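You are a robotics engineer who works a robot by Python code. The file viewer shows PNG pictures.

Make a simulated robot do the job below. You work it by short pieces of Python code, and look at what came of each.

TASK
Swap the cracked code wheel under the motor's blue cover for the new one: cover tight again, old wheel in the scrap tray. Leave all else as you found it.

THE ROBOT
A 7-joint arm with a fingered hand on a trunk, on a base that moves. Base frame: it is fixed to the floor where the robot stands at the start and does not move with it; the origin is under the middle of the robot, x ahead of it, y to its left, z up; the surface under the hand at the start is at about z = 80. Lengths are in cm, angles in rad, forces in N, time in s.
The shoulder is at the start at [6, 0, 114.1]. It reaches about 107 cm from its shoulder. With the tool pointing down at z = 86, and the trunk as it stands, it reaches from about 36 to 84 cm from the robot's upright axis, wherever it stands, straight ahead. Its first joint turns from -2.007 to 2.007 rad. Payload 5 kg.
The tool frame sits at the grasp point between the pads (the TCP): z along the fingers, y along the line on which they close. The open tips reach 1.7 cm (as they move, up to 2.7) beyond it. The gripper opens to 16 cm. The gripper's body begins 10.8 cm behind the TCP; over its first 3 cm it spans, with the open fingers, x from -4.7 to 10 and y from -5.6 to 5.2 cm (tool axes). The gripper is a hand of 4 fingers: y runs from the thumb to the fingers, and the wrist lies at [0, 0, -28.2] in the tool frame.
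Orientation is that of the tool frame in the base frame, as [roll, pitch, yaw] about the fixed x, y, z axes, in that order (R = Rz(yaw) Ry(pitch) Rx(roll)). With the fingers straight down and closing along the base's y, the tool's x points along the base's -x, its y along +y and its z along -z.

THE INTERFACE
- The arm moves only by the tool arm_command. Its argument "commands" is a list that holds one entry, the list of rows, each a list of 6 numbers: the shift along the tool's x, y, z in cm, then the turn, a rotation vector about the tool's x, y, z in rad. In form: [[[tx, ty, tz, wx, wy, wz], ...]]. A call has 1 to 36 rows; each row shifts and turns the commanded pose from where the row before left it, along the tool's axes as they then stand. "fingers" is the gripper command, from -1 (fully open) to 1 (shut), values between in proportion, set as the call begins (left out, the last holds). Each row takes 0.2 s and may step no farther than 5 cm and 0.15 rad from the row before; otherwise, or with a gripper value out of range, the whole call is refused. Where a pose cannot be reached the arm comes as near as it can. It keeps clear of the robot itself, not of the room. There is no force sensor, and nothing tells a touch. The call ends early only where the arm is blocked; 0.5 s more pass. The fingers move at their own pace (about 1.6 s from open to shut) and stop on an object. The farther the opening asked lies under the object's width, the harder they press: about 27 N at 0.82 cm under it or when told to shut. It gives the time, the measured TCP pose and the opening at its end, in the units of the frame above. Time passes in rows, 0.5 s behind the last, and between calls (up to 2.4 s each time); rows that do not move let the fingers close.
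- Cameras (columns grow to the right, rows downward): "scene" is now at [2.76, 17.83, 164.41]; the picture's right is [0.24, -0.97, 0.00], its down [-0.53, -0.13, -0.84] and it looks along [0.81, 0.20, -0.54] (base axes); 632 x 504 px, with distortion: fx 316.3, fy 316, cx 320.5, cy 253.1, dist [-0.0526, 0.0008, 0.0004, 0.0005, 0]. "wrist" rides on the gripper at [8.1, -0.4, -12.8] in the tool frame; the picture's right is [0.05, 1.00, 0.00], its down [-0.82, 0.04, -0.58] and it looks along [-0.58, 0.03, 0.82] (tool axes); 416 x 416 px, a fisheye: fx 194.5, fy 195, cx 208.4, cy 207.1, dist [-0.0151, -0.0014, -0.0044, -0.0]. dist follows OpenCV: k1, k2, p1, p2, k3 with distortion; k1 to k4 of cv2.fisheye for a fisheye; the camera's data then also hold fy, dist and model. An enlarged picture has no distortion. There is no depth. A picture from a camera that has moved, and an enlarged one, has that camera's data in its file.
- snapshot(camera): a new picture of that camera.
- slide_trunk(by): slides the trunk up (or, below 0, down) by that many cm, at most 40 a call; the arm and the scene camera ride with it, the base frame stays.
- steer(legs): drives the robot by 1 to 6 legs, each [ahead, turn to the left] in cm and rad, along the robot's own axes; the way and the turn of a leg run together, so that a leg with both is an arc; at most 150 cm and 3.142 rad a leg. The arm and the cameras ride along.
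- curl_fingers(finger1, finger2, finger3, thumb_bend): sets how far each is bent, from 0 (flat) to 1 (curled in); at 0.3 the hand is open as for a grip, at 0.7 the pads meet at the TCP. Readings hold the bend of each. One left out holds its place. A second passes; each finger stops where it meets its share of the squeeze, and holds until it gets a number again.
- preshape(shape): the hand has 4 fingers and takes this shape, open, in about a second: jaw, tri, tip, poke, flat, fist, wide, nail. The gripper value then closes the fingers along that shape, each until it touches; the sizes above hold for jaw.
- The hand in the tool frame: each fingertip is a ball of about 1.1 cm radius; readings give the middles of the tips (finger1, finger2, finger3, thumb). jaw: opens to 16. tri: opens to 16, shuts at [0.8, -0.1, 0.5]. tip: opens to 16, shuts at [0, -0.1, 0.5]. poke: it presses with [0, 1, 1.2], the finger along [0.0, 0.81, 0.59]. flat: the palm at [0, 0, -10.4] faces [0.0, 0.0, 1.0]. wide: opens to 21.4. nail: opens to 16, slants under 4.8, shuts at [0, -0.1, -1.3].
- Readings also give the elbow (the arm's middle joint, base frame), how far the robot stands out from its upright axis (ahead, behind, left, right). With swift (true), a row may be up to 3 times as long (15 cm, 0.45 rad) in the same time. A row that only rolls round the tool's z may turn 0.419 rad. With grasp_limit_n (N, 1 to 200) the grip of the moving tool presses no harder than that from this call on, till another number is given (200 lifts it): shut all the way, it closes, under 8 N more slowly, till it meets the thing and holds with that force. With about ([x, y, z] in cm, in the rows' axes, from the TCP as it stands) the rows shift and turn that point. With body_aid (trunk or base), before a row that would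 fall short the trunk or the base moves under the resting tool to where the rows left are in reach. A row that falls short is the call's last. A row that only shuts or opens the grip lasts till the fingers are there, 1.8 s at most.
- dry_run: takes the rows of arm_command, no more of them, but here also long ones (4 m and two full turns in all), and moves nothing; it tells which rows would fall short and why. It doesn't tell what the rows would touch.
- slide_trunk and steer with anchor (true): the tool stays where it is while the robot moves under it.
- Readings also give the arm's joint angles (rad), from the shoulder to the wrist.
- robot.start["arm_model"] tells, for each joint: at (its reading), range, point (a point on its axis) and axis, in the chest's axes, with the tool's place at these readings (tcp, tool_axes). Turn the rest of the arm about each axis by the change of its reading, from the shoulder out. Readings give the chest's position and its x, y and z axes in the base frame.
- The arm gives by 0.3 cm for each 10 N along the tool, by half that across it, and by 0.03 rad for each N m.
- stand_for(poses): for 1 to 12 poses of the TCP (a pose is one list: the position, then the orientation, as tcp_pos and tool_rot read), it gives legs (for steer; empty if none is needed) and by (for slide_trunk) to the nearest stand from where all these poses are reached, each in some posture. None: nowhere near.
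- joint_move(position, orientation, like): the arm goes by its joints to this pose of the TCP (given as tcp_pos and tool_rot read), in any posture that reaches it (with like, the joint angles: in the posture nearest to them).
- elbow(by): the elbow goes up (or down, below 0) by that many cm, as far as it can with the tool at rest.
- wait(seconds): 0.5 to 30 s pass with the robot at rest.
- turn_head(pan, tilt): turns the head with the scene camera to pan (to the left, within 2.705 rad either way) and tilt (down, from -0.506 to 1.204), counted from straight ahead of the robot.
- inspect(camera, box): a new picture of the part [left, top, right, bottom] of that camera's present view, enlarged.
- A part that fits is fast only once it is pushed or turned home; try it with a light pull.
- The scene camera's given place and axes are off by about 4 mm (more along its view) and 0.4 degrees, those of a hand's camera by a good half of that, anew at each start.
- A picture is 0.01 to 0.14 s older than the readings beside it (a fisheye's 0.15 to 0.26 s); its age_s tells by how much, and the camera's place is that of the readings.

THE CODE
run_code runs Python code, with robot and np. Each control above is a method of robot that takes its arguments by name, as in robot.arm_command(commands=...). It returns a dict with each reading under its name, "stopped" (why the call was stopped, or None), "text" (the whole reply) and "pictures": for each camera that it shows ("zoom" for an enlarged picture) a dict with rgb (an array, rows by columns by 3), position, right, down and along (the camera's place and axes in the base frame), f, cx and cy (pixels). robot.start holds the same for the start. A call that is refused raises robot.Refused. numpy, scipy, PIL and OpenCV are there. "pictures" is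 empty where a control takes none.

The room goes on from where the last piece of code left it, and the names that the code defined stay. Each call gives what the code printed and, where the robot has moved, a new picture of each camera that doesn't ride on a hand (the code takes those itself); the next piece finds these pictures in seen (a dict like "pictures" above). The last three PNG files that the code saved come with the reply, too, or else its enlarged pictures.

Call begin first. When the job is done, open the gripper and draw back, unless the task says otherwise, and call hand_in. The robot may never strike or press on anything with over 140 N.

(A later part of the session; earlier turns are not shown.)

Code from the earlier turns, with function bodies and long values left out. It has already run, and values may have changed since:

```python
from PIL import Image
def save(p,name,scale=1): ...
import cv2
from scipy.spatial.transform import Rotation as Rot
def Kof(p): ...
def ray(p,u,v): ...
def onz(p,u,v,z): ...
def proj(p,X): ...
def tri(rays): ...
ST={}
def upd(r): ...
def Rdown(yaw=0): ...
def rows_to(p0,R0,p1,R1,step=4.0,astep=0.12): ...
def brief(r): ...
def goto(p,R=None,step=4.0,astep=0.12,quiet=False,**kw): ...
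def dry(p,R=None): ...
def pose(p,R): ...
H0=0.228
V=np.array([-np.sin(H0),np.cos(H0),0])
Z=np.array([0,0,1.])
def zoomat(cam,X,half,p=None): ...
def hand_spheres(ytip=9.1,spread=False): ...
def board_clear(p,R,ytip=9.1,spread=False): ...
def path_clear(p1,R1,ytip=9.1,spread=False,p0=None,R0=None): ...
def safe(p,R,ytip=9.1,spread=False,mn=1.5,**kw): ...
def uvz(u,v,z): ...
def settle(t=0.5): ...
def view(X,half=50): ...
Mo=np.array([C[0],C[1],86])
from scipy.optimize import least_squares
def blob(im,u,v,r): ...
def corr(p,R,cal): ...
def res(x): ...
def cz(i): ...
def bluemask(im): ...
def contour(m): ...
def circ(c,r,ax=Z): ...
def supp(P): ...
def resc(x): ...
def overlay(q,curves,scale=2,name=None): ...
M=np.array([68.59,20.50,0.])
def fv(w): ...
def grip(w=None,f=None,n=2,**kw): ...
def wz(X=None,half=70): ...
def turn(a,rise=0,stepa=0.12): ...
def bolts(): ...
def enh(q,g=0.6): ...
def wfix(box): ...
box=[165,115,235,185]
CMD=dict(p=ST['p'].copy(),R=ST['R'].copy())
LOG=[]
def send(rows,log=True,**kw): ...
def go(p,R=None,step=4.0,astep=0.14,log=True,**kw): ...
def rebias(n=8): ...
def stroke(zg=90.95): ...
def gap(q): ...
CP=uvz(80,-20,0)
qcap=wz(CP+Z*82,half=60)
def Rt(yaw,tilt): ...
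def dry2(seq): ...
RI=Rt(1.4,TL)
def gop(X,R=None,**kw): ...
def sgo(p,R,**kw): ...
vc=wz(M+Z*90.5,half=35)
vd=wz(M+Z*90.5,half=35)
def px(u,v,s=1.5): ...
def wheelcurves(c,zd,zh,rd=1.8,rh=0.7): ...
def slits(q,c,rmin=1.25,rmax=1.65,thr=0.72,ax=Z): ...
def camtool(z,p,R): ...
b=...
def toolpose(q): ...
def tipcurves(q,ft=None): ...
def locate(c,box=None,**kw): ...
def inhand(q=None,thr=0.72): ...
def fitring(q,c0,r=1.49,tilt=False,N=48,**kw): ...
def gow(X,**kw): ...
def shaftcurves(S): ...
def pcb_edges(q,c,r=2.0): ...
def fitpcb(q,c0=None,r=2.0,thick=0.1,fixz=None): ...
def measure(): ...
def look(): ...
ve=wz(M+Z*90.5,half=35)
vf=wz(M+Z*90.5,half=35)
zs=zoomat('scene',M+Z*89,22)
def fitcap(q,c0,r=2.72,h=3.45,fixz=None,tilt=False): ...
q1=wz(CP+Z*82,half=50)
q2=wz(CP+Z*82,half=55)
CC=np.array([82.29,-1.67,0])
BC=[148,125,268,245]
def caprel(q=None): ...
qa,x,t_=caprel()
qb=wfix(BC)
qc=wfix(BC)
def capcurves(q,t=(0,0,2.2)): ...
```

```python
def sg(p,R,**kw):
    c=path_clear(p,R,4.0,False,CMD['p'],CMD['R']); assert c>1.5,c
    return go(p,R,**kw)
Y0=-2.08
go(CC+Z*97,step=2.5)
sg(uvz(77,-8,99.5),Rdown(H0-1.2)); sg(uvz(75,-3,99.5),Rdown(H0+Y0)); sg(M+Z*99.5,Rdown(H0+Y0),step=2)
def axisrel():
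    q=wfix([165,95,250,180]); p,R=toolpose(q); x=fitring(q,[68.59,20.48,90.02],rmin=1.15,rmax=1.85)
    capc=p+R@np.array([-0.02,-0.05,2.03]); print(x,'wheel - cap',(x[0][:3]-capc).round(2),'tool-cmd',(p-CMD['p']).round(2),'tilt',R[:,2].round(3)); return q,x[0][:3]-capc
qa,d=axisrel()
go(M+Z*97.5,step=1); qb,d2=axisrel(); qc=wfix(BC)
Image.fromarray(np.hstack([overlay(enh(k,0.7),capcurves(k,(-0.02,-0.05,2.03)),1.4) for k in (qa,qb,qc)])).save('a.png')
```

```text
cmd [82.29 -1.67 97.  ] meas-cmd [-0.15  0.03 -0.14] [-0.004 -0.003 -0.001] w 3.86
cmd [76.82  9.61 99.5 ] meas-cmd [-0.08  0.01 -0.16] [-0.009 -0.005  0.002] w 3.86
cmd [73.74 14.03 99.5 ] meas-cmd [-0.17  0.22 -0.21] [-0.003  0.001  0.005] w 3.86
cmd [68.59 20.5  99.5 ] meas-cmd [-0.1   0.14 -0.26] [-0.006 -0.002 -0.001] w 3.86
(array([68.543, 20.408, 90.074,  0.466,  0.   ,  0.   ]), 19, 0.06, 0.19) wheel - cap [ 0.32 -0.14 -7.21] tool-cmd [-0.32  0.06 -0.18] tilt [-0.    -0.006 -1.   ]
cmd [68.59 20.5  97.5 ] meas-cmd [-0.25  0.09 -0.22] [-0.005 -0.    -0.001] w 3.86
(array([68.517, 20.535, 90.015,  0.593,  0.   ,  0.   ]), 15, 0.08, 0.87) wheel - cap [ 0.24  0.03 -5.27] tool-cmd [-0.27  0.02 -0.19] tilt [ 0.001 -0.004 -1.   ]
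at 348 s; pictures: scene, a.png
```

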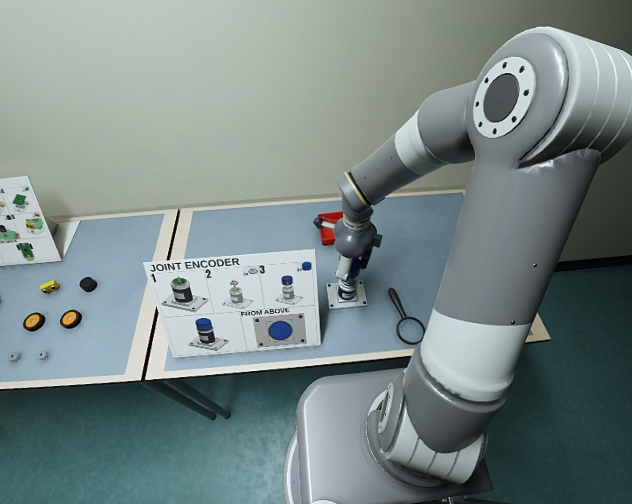

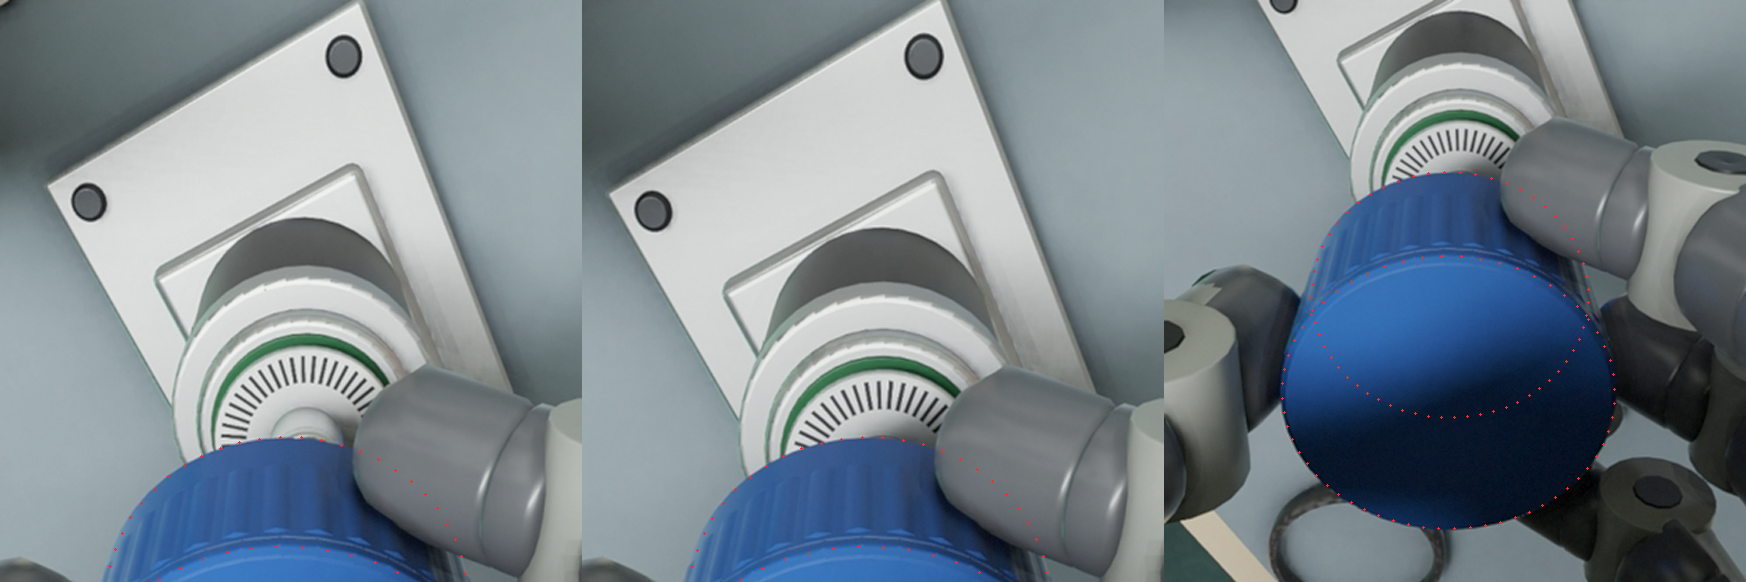

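```python
off=np.array([-0.26,0.06,-0.21]); CMD['p']=CMD['p']+off; CMD['R']=Rot.from_rotvec([-0.005,-0.001,0]).as_matrix()@CMD['R']; LOG.clear()
MA=np.array([68.60,20.48,0])
go(MA+Z*97.3,Rdown(H0+Y0)); qa,d=axisrel()
go(MA+Z*93.5,step=0.8); qb=wfix(BC); print(toolpose(qb)[0]-CMD['p'])
go(MA+Z*92.0,step=0.4); qc=wfix(BC); print(toolpose(qc)[0]-CMD['p'])
def ringc(q): return [circ(M+Z*88.5,2.87)[::2]]
Image.fromarray(np.hstack([overlay(enh(k,0.7),capcurves(k,(-0.02,-0.05,2.03))+ringc(k),1.8) for k in (qb,qc)])).save('a.png')
save(zoomat('scene',M+Z*90,25),'b.png',1.3)
```

```text
cmd [68.6  20.48 97.3 ] meas-cmd [0.1  0.05 0.05] [-0.005 -0.    -0.001] w 3.86
(array([68.595, 20.49 , 90.002,  0.464,  0.   ,  0.   ]), 16, 0.1, 1.2) wheel - cap [ 0.04 -0.02 -5.37] tool-cmd [0.   0.04 0.1 ] tilt [ 0.002 -0.005 -1.   ]
cmd [68.6  20.48 93.5 ] meas-cmd [ 0.13  0.02 -0.  ] [-0.005 -0.    -0.001] w 3.81
[ 0.102 -0.162  0.054]
cmd [68.6  20.48 92.  ] meas-cmd [0.18 0.07 0.05] [-0.005 -0.    -0.001] w 3.81
[ 0.055 -0.    -0.045]
at 352 s; pictures: scene, a.png, b.png
```

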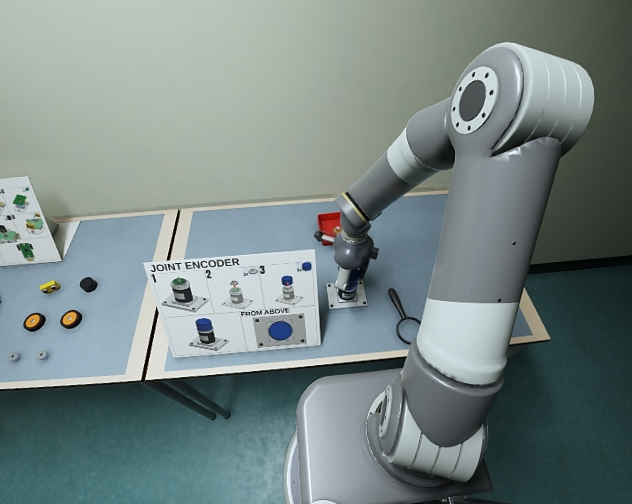

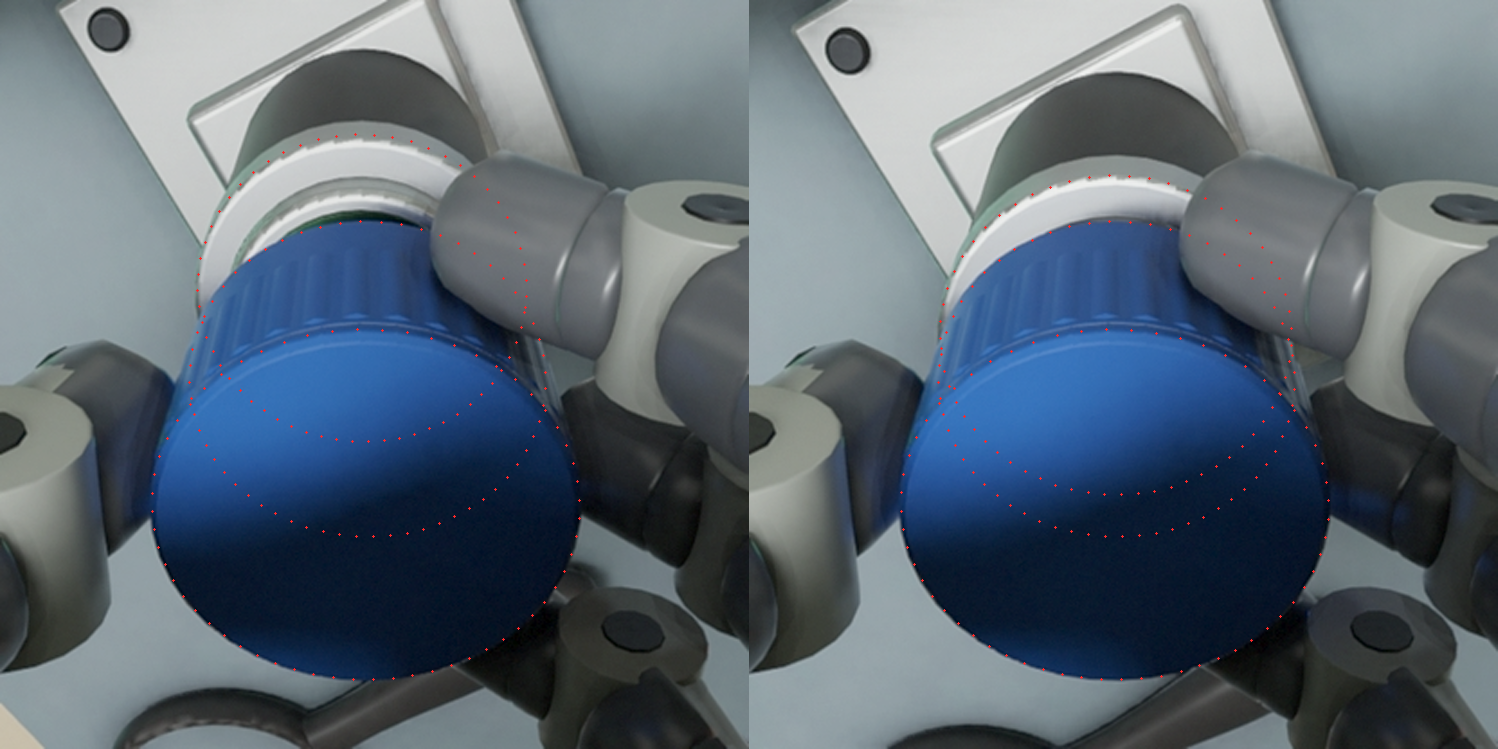

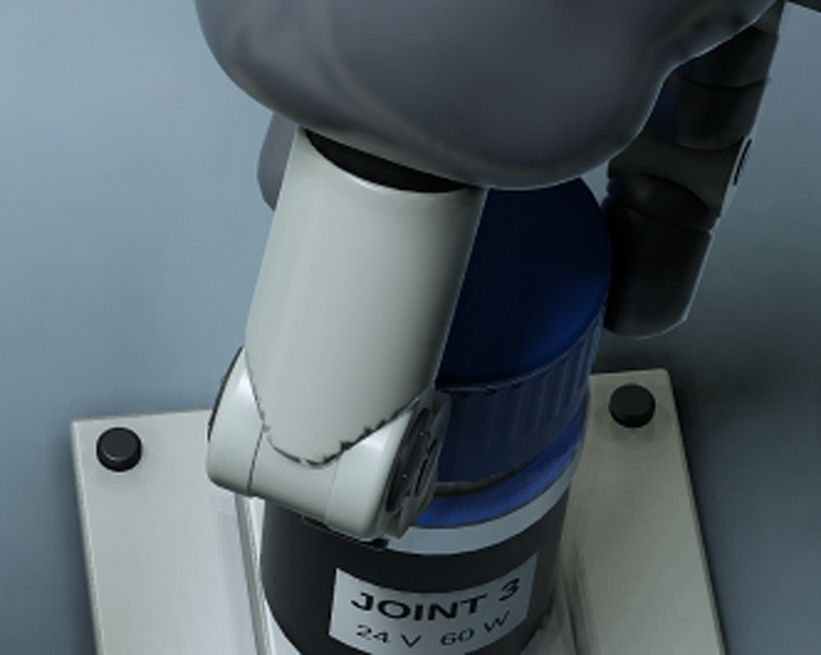

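```python
ims=[]
for z in (91.4,91.05,90.75):
    go(MA+Z*z,step=0.15,log=False); k=wfix(box); ims.append(k); print(toolpose(k)[0],gap(k))
Image.fromarray(np.hstack([overlay(enh(k),[],1.3) for k in ims])).save('a.png')
```

```text
cmd [68.6  20.48 91.4 ] meas-cmd [ 0.12 -0.04 -0.11] [-0.006 -0.002 -0.001] w 3.81
[68.656 20.468 91.414] (np.float64(200.4), np.float64(229.0), np.float64(28.6))
cmd [68.6  20.48 91.05] meas-cmd [0.14 0.22 0.1 ] [-0.006 -0.004 -0.001] w 3.81
[68.692 20.569 91.06 ] (np.float64(212.5), np.float64(241.8), np.float64(29.3))
cmd [68.6  20.48 90.75] meas-cmd [0.14 0.2  0.37] [ 0.002 -0.006 -0.002] w 3.82
[68.684 20.568 91.031] (np.float64(213.4), np.float64(252.0), np.float64(38.6))
at 357 s; pictures: scene, a.png
```

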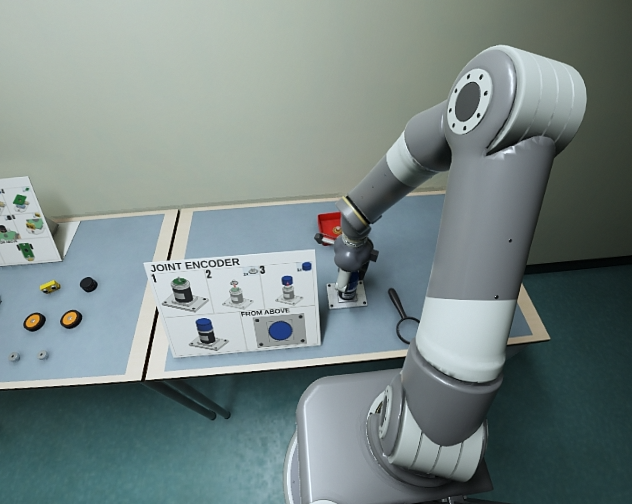

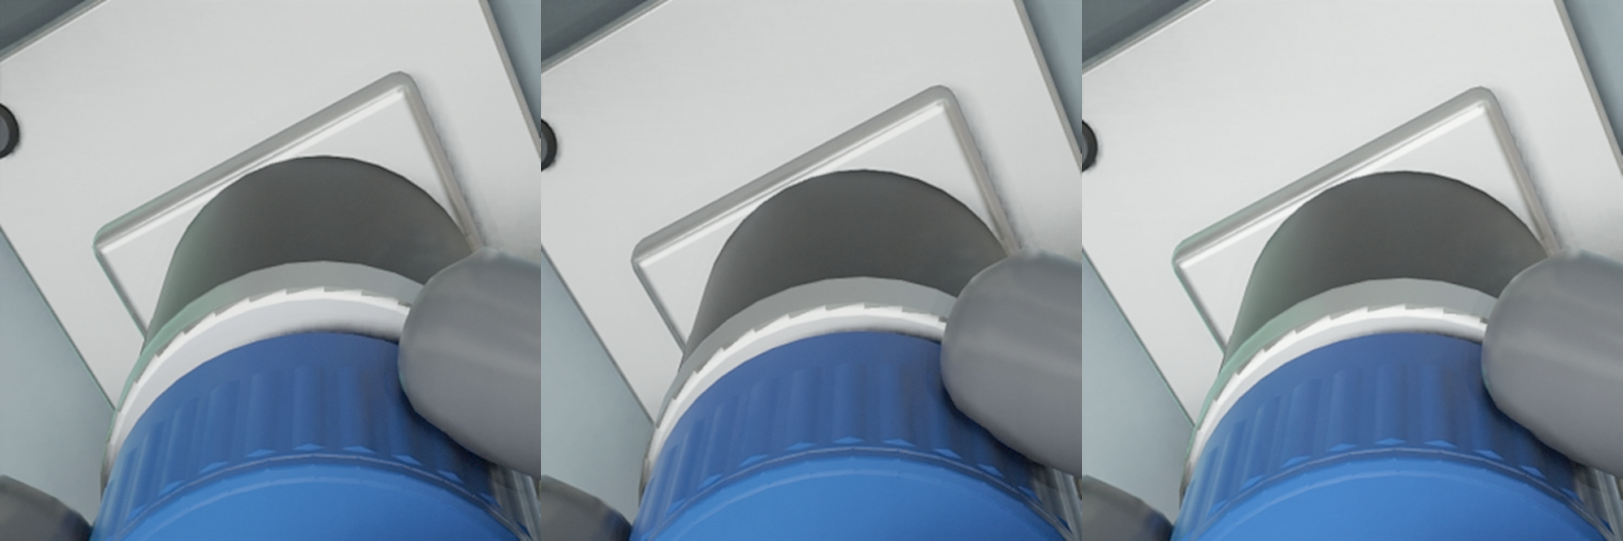

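```python
def gap(q):
    col=q['rgb'].astype(float)[:,240:262].mean(1); g=col.mean(1); d=np.diff(g)
    y1=150+np.argmax(d[150:228]); w=d[y1-2:y1+3].clip(0); y1=(np.arange(y1-2,y1+3)*w).sum()/w.sum()
    b=col[:,0]/(col[:,2]+1); y=int(y1)+15
    while y<410 and not (b[y:y+5]<0.5).all(): y+=1
    y2=y-1+(b[y-1]-0.5)/(b[y-1]-b[y]+1e-9)
    return round(float(y1),1),round(float(y2),1),round(float(y2-y1),1)
print(gap(ims[-1]),'ref after first stroke',gap(b) if isinstance(b,dict) else None, ST['r']['joint angles'])
dry2([(MA+Z*90.75,Rdown(H0-3.5)),(MA+Z*90.75,Rdown(H0-4.95))])
MA=np.array([68.54,20.44,0])
grip(f=1,n=2,grasp_limit_n=200)
ims=[]
for y in (-3.0,-4.0,-4.95):
    go(MA+Z*90.72,Rdown(H0+y),astep=0.12,log=False); k=wfix(box); ims.append(k); print(gap(k),ST['r']['joint angles'],ST['r']['fingertips'])
go(MA+Z*91.5,step=0.15,log=False); k=wfix(box); ims.append(k); print(gap(k))
go(MA+Z*90.95,step=0.15,log=False)
Image.fromarray(np.hstack([overlay(enh(k),[],1.0) for k in ims])).save('a.png')
```

```text
(213.4, 255.8, 42.3) ref after first stroke None [0.342, 0.572, 0.447, 2.204, -0.684, 0.538, 0.913]
8 every row is in reach
fingertips at the last pose, as now bent (base frame): [[67.0, 17.5, 90.1], [65.3, 20.6, 90.1], [67.0, 23.5, 90.1], [72.5, 20.5, 90.3]]
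grip 3.83 [[3.04, 1.57, 0.61], [0.01, 3.43, 0.6], [-3.0, 1.73, 0.58], [0.08, -3.68, 0.32]] [0.67, 0.58, 0.67, 0.57] tcp [68.74, 20.68, 91.1]
cmd [68.54 20.44 90.72] meas-cmd [0.31 0.25 0.26] [ 0.001 -0.003 -0.001] w 3.86
(215.1, 255.8, 40.7) [0.162, 0.541, 0.244, 2.203, -0.431, 0.492, 1.634] [[3.01, 1.65, 0.51], [0.01, 3.43, 0.6], [-3.0, 1.73, 0.58], [0.08, -3.68, 0.32]]
cmd [68.54 20.44 90.72] meas-cmd [ 0.14 -0.02  0.21] [-0.003 -0.     0.003] w 3.82
(215.3, 241.8, 26.4) [-0.049, 0.529, 0.01, 2.201, -0.136, 0.476, 2.377] [[3.01, 1.65, 0.51], [0.01, 3.43, 0.6], [-3.0, 1.73, 0.58], [0.08, -3.68, 0.32]]
cmd [68.54 20.44 90.72] meas-cmd [0.1  0.18 0.25] [-0.    -0.001  0.   ] w 3.79
(215.2, 241.0, 25.8) [-0.431, 0.572, -0.421, 2.201, 0.384, 0.541, 2.838] [[3.01, 1.65, 0.51], [0.01, 3.43, 0.6], [-2.97, 1.82, 0.62], [0.08, -3.68, 0.32]]
cmd [68.54 20.44 91.5 ] meas-cmd [ 0.07  0.01 -0.48] [0.002 0.006 0.   ] w 3.77
(213.8, 239.2, 25.4)
cmd [68.54 20.44 90.95] meas-cmd [-0.01  0.09 -0.02] [0.001 0.005 0.   ] w 3.78
at 368 s; pictures: scene, a.png
```

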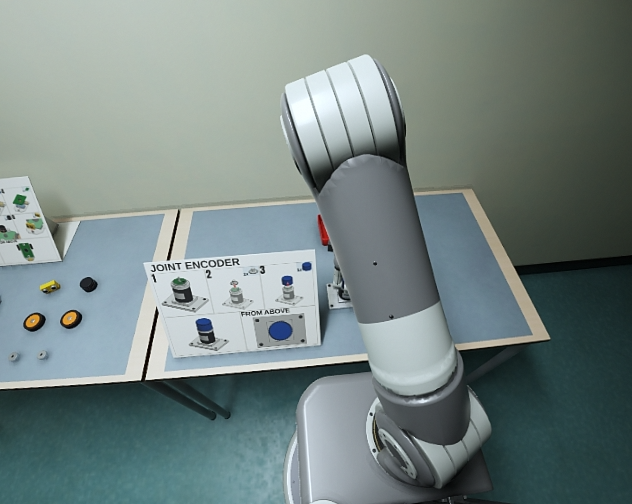

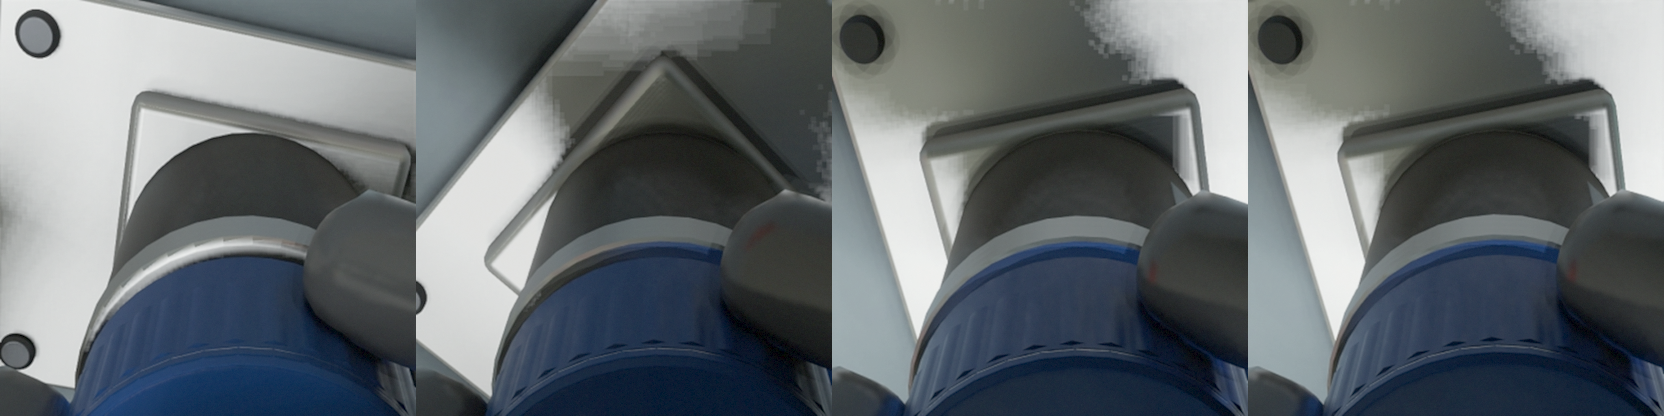

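```python
TOT=[2.87]; MA=np.array([68.56,20.46,0])
def lag(): return Rot.from_matrix(ST['R']@CMD['R'].T).as_rotvec()[2]
import io,contextlib
def cw(zg,nstep=6,lim=0.016):
    with contextlib.redirect_stdout(io.StringIO()):
        grip(8.0,n=4)
        go(MA+Z*zg,Rdown(H0-3.5),astep=0.25); go(MA+Z*zg,Rdown(H0+Y0),astep=0.25)
        grip(f=1,n=1); settle()
    k0=wfix(box); print('start gap',gap(k0),'lag',round(lag(),3),ST['p'])
    ims=[k0]; L=[]; ys=np.linspace(Y0,-4.95,nstep+1)
    for y0,y in zip(ys[:-1],ys[1:]):
        with contextlib.redirect_stdout(io.StringIO()): go(MA+Z*(zg-0.12),Rdown(H0+y),astep=0.12,log=False)
        TOT[0]+=y0-y; L.append(round(lag(),3)); ims.append(wfix(box))
        if lag()>lim: break
    print('total',round(TOT[0],2),'lags',L,ST['r']['fingertips'],ST['p'])
    Image.fromarray(np.hstack([enh(k)['rgb'][190:400,100:340] for k in ims])).save('a.png')
    return lag()>lim
for zg in (91.05,91.0):
    if cw(zg): break
```

```text
start gap (206.4, 247.1, 40.7) lag -0.004 [68.68 20.58 91.03]
total 5.74 lags [np.float64(0.001), np.float64(0.004), np.float64(0.0), np.float64(-0.0), np.float64(-0.006), np.float64(-0.001)] [[3.02, 1.8, 0.55], [-0.04, 3.56, 0.58], [-2.98, 1.75, 0.65], [-0.05, -3.62, 0.34]] [68.66 20.6  90.85]
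start gap (206.5, 245.6, 39.1) lag -0.002 [68.7  20.43 91.05]
total 8.61 lags [np.float64(-0.001), np.float64(-0.002), np.float64(0.002), np.float64(-0.0), np.float64(0.006), np.float64(-0.002)] [[3.02, 1.87, 0.63], [-0.06, 3.41, 0.56], [-3.07, 1.62, 0.57], [0.01, -3.63, 0.35]] [68.72 20.7  90.97]
at 403 s; pictures: scene, a.png
```

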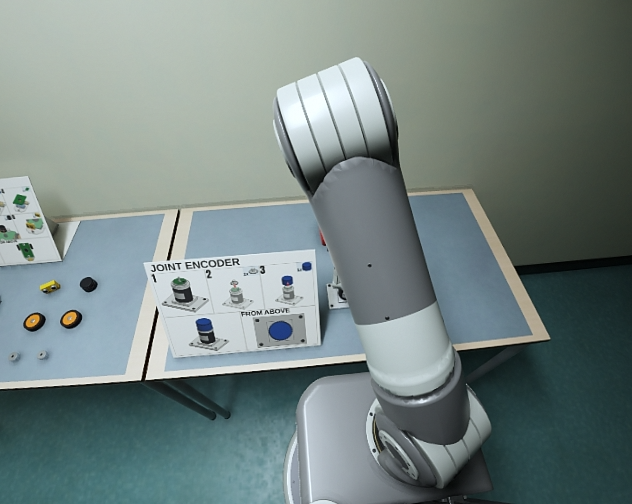

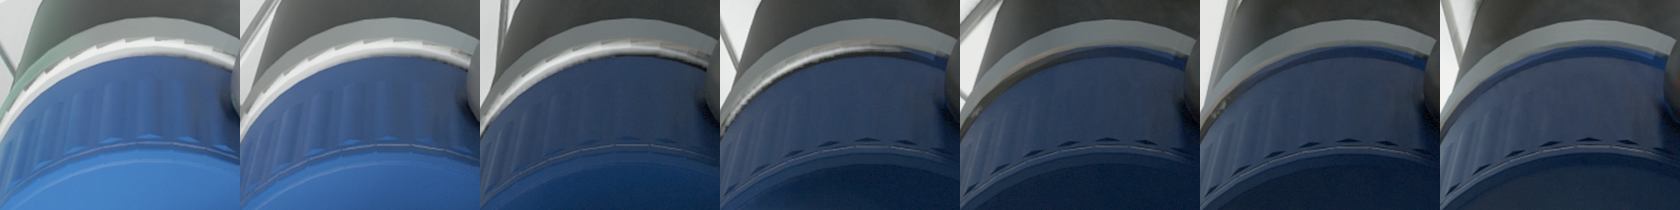

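```python
MA=np.array([68.52,20.44,0])
for zg in (90.95,90.9,90.85):
    if cw(zg): break
```

```text
start gap (205.6, 243.7, 38.1) lag 0.002 [68.67 20.41 90.99]
total 11.48 lags [np.float64(0.005), np.float64(0.004), np.float64(-0.001), np.float64(-0.0), np.float64(-0.001), np.float64(0.001)] [[2.99, 1.89, 0.57], [0.04, 3.42, 0.64], [-3.06, 1.47, 0.63], [0.04, -3.72, 0.27]] [68.53 20.6  90.69]
start gap (201.9, 238.9, 37.0) lag -0.002 [68.59 20.36 90.9 ]
total 14.35 lags [np.float64(0.01), np.float64(0.002), np.float64(0.003), np.float64(0.004), np.float64(0.009), np.float64(0.002)] [[2.97, 1.98, 0.55], [0.01, 3.48, 0.6], [-3.02, 1.39, 0.65], [0.01, -3.59, 0.4]] [68.7  20.72 90.71]
start gap (205.5, 241.5, 36.0) lag 0.0 [68.6  20.32 90.7 ]
total 17.22 lags [np.float64(0.008), np.float64(0.006), np.float64(0.006), np.float64(0.004), np.float64(0.008), np.float64(0.005)] [[3.0, 2.0, 0.61], [0.04, 3.43, 0.58], [-3.03, 1.41, 0.54], [-0.04, -3.74, 0.49]] [68.54 20.67 90.66]
at 458 s; pictures: scene, a.png
```

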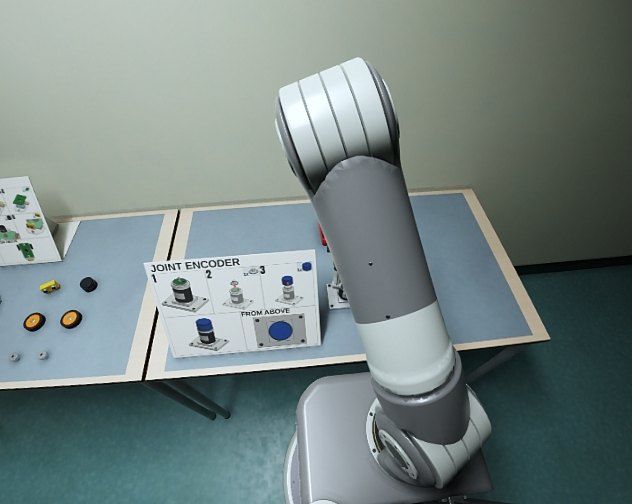

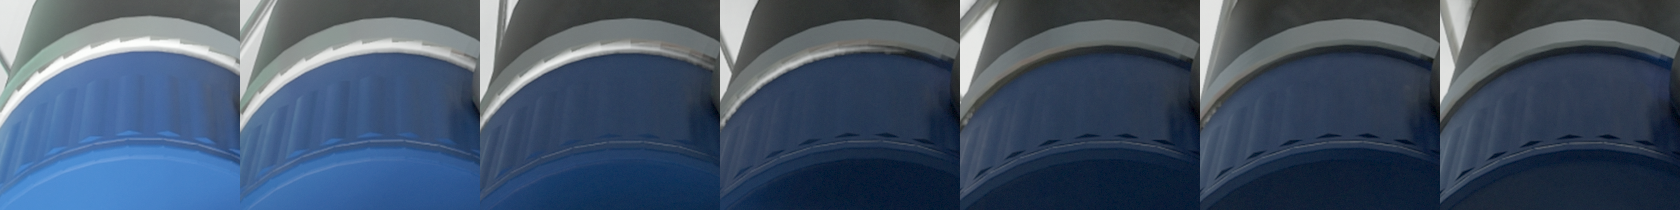

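```python
print(cw(90.85,nstep=18,lim=0.022)); print(CMD['p'],Rot.from_matrix(CMD['R']).as_euler('xyz'))
im=np.array(Image.open('a.png')); n=im.shape[1]//240; 
tiles=[im[:,i*240:(i+1)*240] for i in range(n)]
while len(tiles)%6: tiles.append(tiles[0]*0)
Image.fromarray(np.vstack([np.hstack(tiles[i:i+6]) for i in range(0,len(tiles),6)])).save('a.png')
```

```text
start gap (210.6, 245.4, 34.8) lag 0.007 [68.61 20.47 90.63]
total 19.61 lags [np.float64(0.008), np.float64(0.004), np.float64(0.006), np.float64(0.006), np.float64(0.004), np.float64(0.005), np.float64(0.002), np.float64(0.008), np.float64(0.006), np.float64(0.004), np.float64(0.005), np.float64(0.011), np.float64(0.015), np.float64(0.016), np.float64(0.034)] [[2.98, 1.64, 0.61], [-0.02, 3.49, 0.45], [-2.99, 1.93, 0.72], [-0.05, -3.63, 0.35]] [68.73 20.46 90.65]
True
[68.52 20.44 90.73] [ 3.142 -0.    -1.102]
at 484 s; pictures: scene, a.png
```

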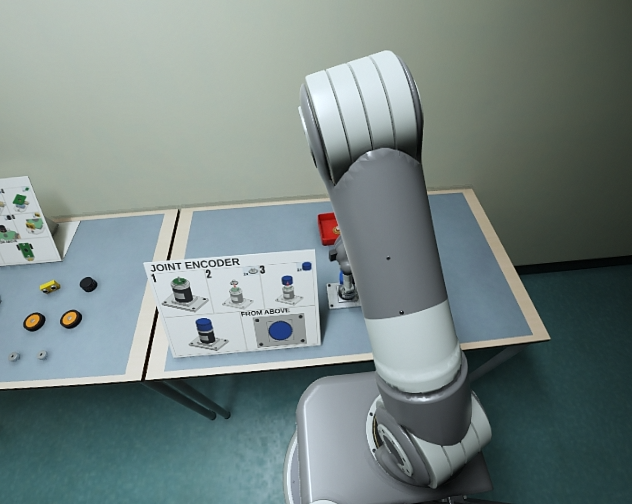

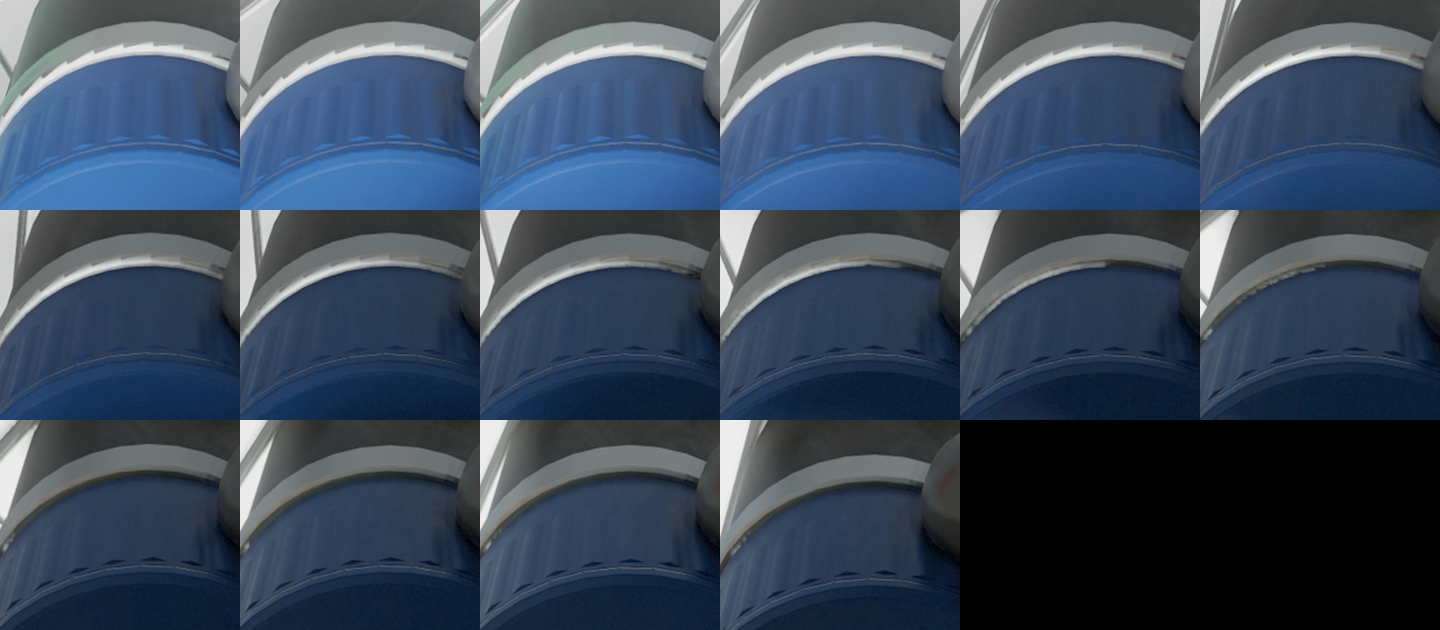

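```python
ims=[wfix(box)]; y=Rot.from_matrix(CMD['R']@Rdown(H0).T).as_rotvec()[2]; print(y)
for i in range(4):
    y-=0.05
    go(CMD['p'],Rdown(H0+y),log=False); ims.append(wfix(box)); print(round(lag(),3),ST['r']['fingertips'])
    if lag()>0.065: break
Image.fromarray(np.vstack([cv2.resize(enh(k,0.45)['rgb'][300:375,100:340],None,fx=3,fy=2,interpolation=cv2.INTER_CUBIC) for k in ims])).save('a.png')
```

```text
1.811518640512921
cmd [68.52 20.44 90.73] meas-cmd [ 0.25 -0.02 -0.07] [0.003 0.001 0.028] w 3.81
0.025 [[2.95, 1.51, 0.56], [-0.02, 3.49, 0.45], [-3.09, 1.91, 0.68], [-0.05, -3.63, 0.35]]
cmd [68.52 20.44 90.73] meas-cmd [ 0.19 -0.02 -0.08] [0.001 0.002 0.026] w 3.85
0.026 [[3.0, 1.42, 0.65], [-0.02, 3.49, 0.45], [-3.01, 2.07, 0.56], [-0.05, -3.63, 0.35]]
cmd [68.52 20.44 90.73] meas-cmd [ 0.18 -0.04 -0.08] [0.001 0.002 0.031] w 3.88
0.027 [[2.94, 1.27, 0.62], [-0.02, 3.49, 0.45], [-3.01, 2.07, 0.56], [-0.05, -3.63, 0.35]]
cmd [68.52 20.44 90.73] meas-cmd [ 0.16 -0.01 -0.09] [ 0.    -0.002  0.031] w 3.87
0.03 [[2.97, 1.26, 0.5], [-0.02, 3.49, 0.45], [-3.01, 2.07, 0.56], [-0.05, -3.63, 0.35]]
at 489 s; pictures: scene, a.png
```

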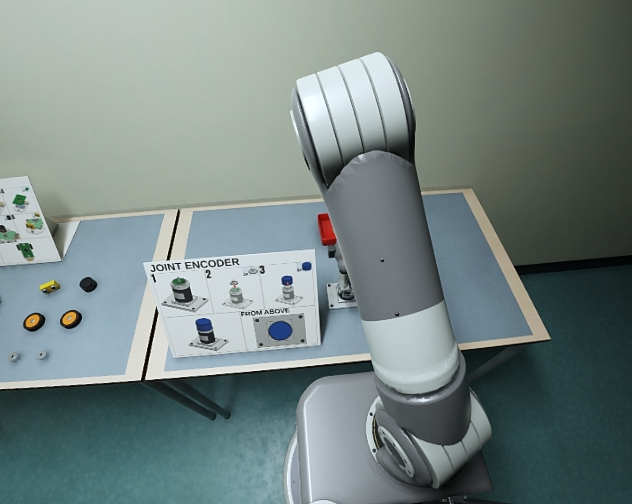

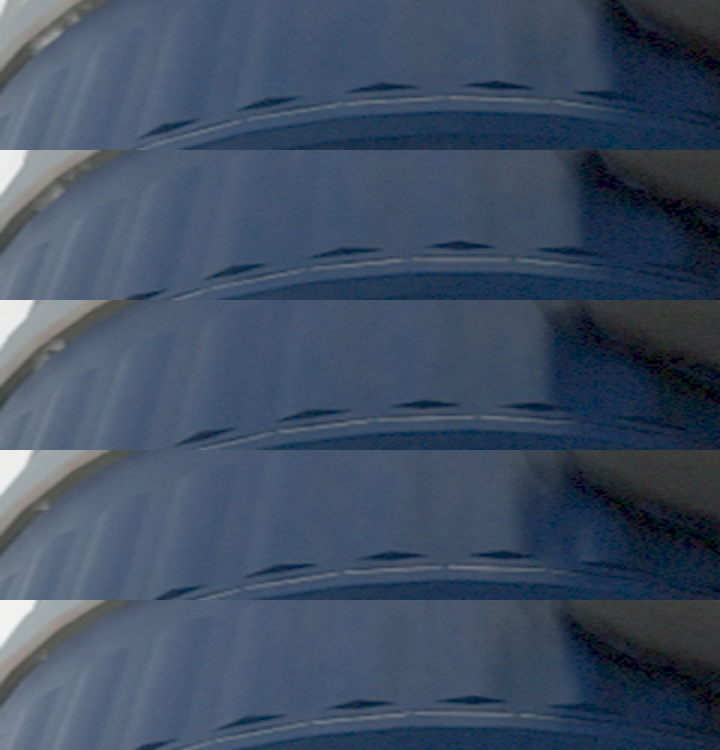

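```python
grip(8.0,n=4)
go(MA+Z*90.85,Rdown(H0-3.4),astep=0.25); go(MA+Z*90.85,Rdown(H0-2.2),astep=0.25); a=wfix(box); print(gap(a))
grip(f=1,n=1); settle(1)
for y in (-2.3,-2.4,-2.5,-2.6):
    go(MA+Z*90.7,Rdown(H0+y),astep=0.05,log=False); print(round(lag(),3),ST['r']['fingertips'])
grip(8.0,n=4)
go(MA+Z*90.85,Rdown(H0-2.2),astep=0.1); b=wfix(box); print(gap(b))
print(Rot.from_matrix(toolpose(a)[1]@toolpose(b)[1].T).as_rotvec())
Image.fromarray(np.vstack([cv2.resize(enh(k,0.6)['rgb'][190:375,100:340],None,fx=3,fy=2,interpolation=cv2.INTER_CUBIC) for k in (a,b)])).save('a.png')
```

```text
grip 8.1 [[3.07, 5.11, 0.66], [-0.09, 5.08, 0.61], [-3.03, 5.03, 0.72], [0.03, -5.49, 0.39]] [0.5, 0.5, 0.5, 0.5] tcp [68.62, 20.52, 90.83]
cmd [68.52 20.44 90.85] meas-cmd [ 0.08 -0.16  0.02] [ 0.005 -0.007  0.006] w 8.07
cmd [68.52 20.44 90.85] meas-cmd [ 0.18  0.07 -0.09] [-0.003 -0.005  0.007] w 8.07
(205.8, 239.5, 33.6)
grip 4.41 [[3.05, 2.49, 0.63], [0.06, 3.77, 0.73], [-2.99, 2.27, 0.66], [-0.04, -3.97, 0.37]] [0.63, 0.57, 0.63, 0.57] tcp [68.7, 20.49, 90.77]
cmd [68.52 20.44 90.7 ] meas-cmd [0.14 0.01 0.06] [ 0.004 -0.004  0.021] w 3.79
0.021 [[2.97, 1.95, 0.57], [0.01, 3.59, 0.57], [-3.08, 1.57, 0.59], [-0.06, -3.65, 0.44]]
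cmd [68.52 20.44 90.7 ] meas-cmd [0.05 0.12 0.  ] [ 0.    -0.007  0.03 ] w 3.78
0.03 [[3.11, 1.72, 0.44], [0.01, 3.59, 0.57], [-3.05, 1.71, 0.62], [-0.02, -3.52, 0.36]]
cmd [68.52 20.44 90.7 ] meas-cmd [ 0.12  0.29 -0.03] [-0.001 -0.003  0.04 ] w 3.85
0.04 [[2.95, 1.4, 0.44], [0.01, 3.59, 0.57], [-2.97, 1.93, 0.58], [-0.02, -3.52, 0.36]]
cmd [68.52 20.44 90.7 ] meas-cmd [ 0.2   0.34 -0.05] [-0.001 -0.007  0.034] w 3.85
0.034 [[3.01, 1.22, 0.48], [0.01, 3.59, 0.57], [-3.01, 1.99, 0.71], [-0.02, -3.52, 0.36]]
grip 8.02 [[2.94, 5.03, 0.6], [-0.01, 5.0, 0.54], [-3.07, 4.95, 0.61], [-0.08, -5.29, 0.48]] [0.5, 0.5, 0.5, 0.5] tcp [68.53, 20.38, 90.69]
cmd [68.52 20.44 90.85] meas-cmd [ 0.07 -0.06 -0.06] [ 0.002 -0.006  0.003] w 8.02
(203.9, 236.9, 33.0)
[-0.007  0.004  0.   ]
at 505 s; pictures: scene, a.png
```

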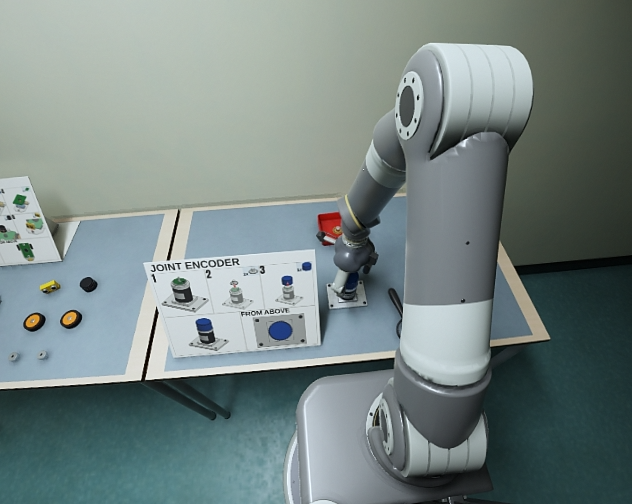

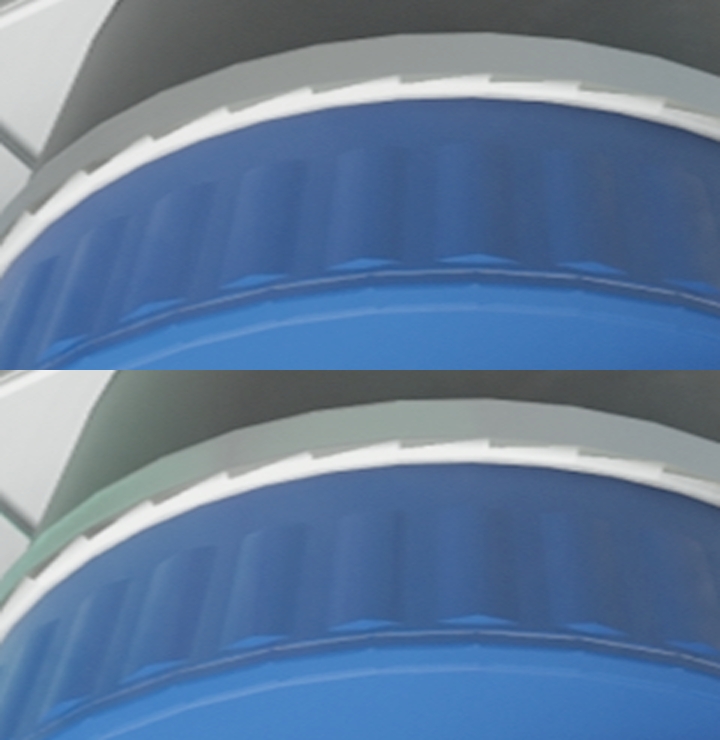

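```python
a=b
grip(f=1,n=1); settle(1)
go(MA+Z*90.7,Rdown(H0-2.2-0.31),astep=0.05,log=False); print(round(lag(),3))
grip(8.0,n=4)
go(MA+Z*90.85,Rdown(H0-2.2),astep=0.1); b=wfix(box); print(gap(b))
Image.fromarray(np.vstack([cv2.resize(enh(k,0.6)['rgb'][190:375,100:340],None,fx=3,fy=2,interpolation=cv2.INTER_CUBIC) for k in (a,b)])).save('a.png')
```

```text
grip 4.68 [[2.98, 2.8, 0.63], [-0.13, 3.68, 0.73], [-3.01, 2.79, 0.59], [-0.05, -3.9, 0.47]] [0.61, 0.57, 0.61, 0.57] tcp [68.58, 20.42, 90.79]
cmd [68.52 20.44 90.7 ] meas-cmd [ 0.14  0.14 -0.06] [ 0.002 -0.007  0.039] w 3.77
0.039
grip 8.03 [[2.97, 5.09, 0.57], [-0.03, 5.02, 0.61], [-3.01, 5.11, 0.57], [0.01, -5.33, 0.4]] [0.5, 0.5, 0.5, 0.5] tcp [68.66, 20.49, 90.61]
cmd [68.52 20.44 90.85] meas-cmd [ 0.07 -0.02 -0.08] [ 0.002 -0.007  0.005] w 8.03
(206.8, 239.7, 33.0)
at 513 s; pictures: scene, a.png
```

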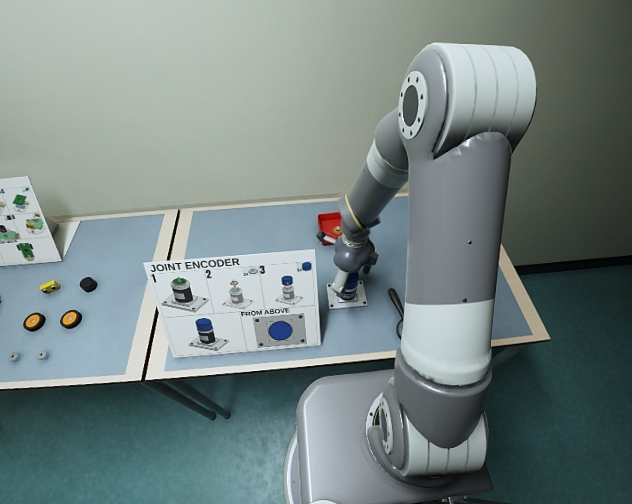

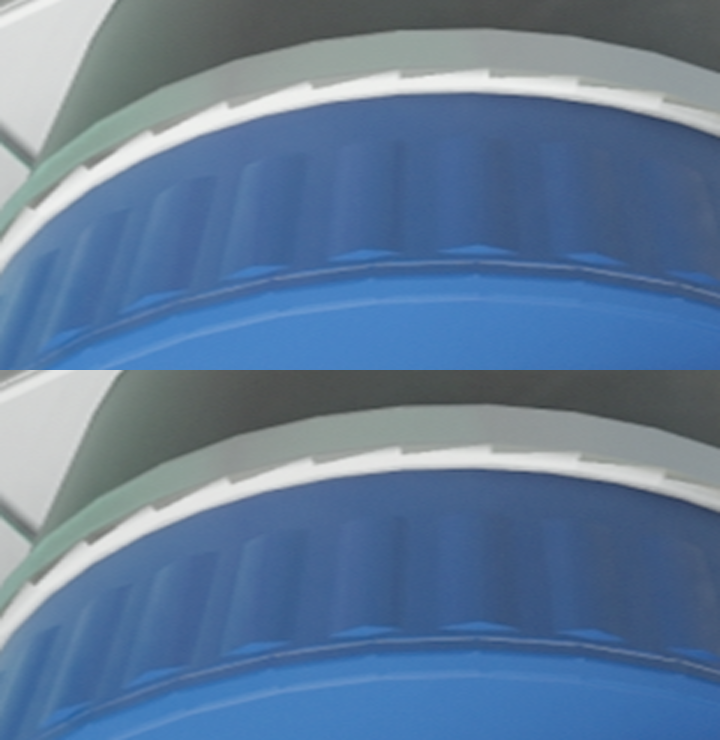

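```python
go(MA+Z*97,step=1.5)
sg(uvz(73,1,97),Rdown(H0-3.1)); q=wz(Mo,65); print('now',fitcap(q,M+Z*88.6),'first',fitcap(cz(4),M+Z*88.6))
Image.fromarray(np.hstack([overlay(k,bolts(),1.5) for k in (cz(4),q)])).save('a.png')
sg(uvz(76,-12,102),Rdown(H0-2.0)); sg(uvz(74,-22,110),Rdown(H0-0.6)); go(uvz(72,-24,116),Rdown(H0))
grip(f=-1,n=2)
zf=zoomat('scene',[80,20,84],85); save(zf,'b.png',1.6)
save(zoomat('scene',[69.3,20.2,86],45),'c.png',1.5)
```

```text
cmd [68.52 20.44 97.  ] meas-cmd [ 0.2  -0.05 -0.09] [ 0.002 -0.007  0.004] w 8.03
cmd [70.88 17.47 97.  ] meas-cmd [ 0.09 -0.01 -0.04] [0.005 0.002 0.005] w 8.03
now (array([68.602, 20.516, 88.647]), 1.09) first (array([68.745, 20.483, 88.754]), 0.78)
cmd [ 76.75   5.49 102.  ] meas-cmd [ 0.18 -0.03 -0.05] [0.006 0.003 0.008] w 8.03
cmd [ 77.06  -4.7  110.  ] meas-cmd [ 0.15 -0.05  0.06] [-0.004 -0.003  0.009] w 8.03
cmd [ 75.56  -7.1  116.  ] meas-cmd [ 0.19  0.   -0.32] [-0.001 -0.001  0.009] w 8.03
grip 15.99 [[3.02, 8.97, 0.58], [-0.01, 9.11, 0.7], [-3.03, 9.09, 0.57], [0.0, -9.31, 0.49]] [0.3, 0.3, 0.3, 0.3] tcp [75.74, -7.07, 115.73]
at 524 s; pictures: scene, a.png, b.png, c.png
```

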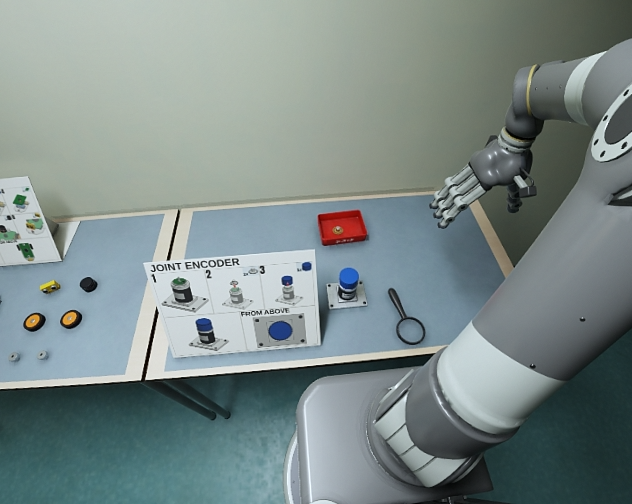

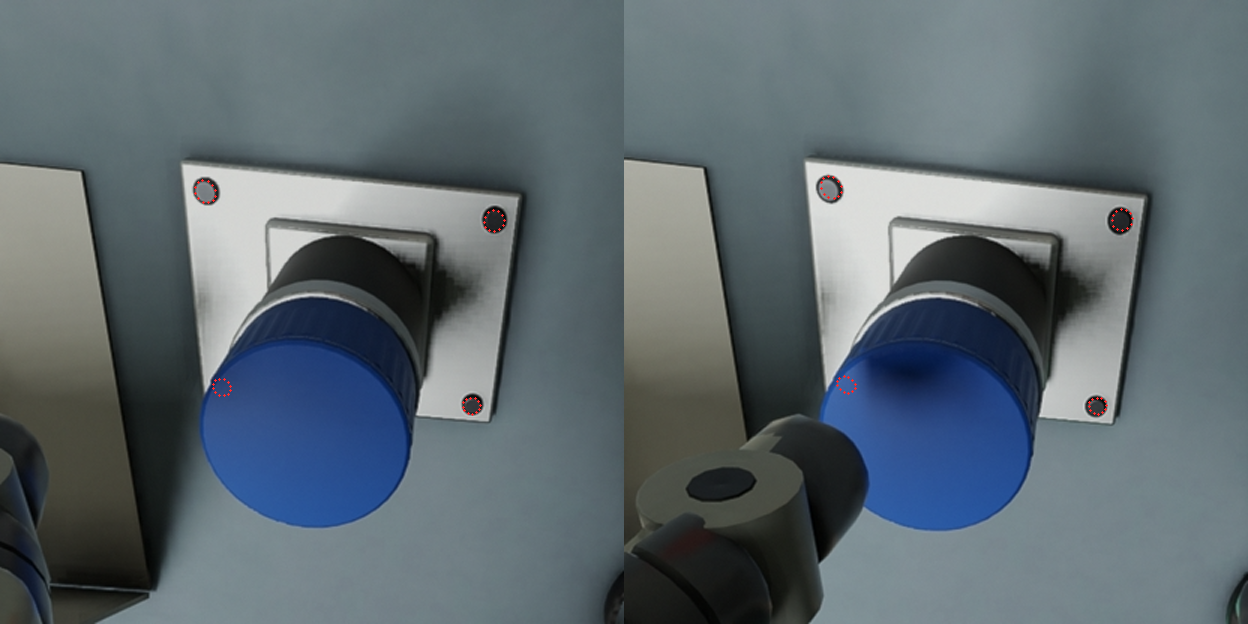

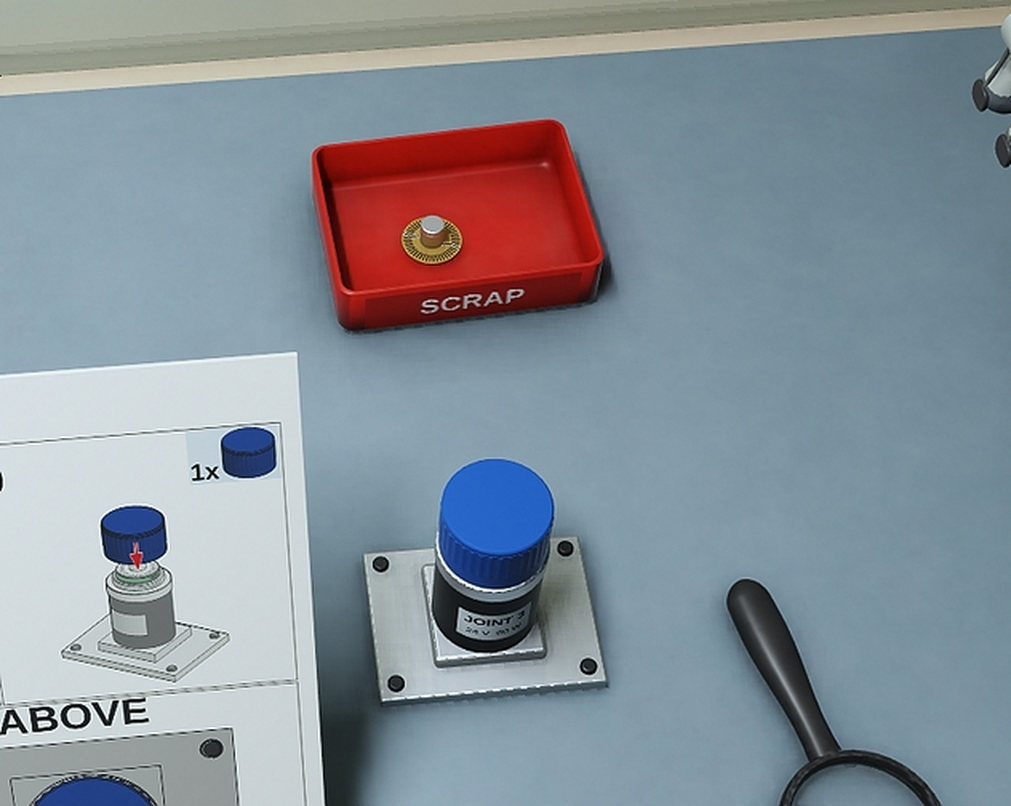

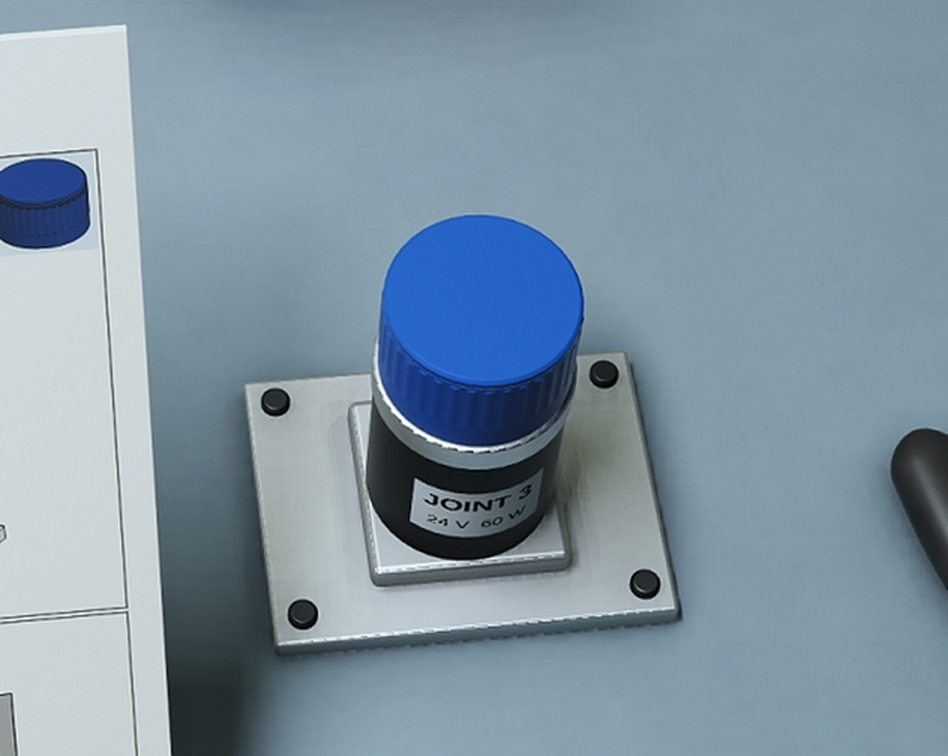

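Request:
hand_in()

```text
Handed in.
```

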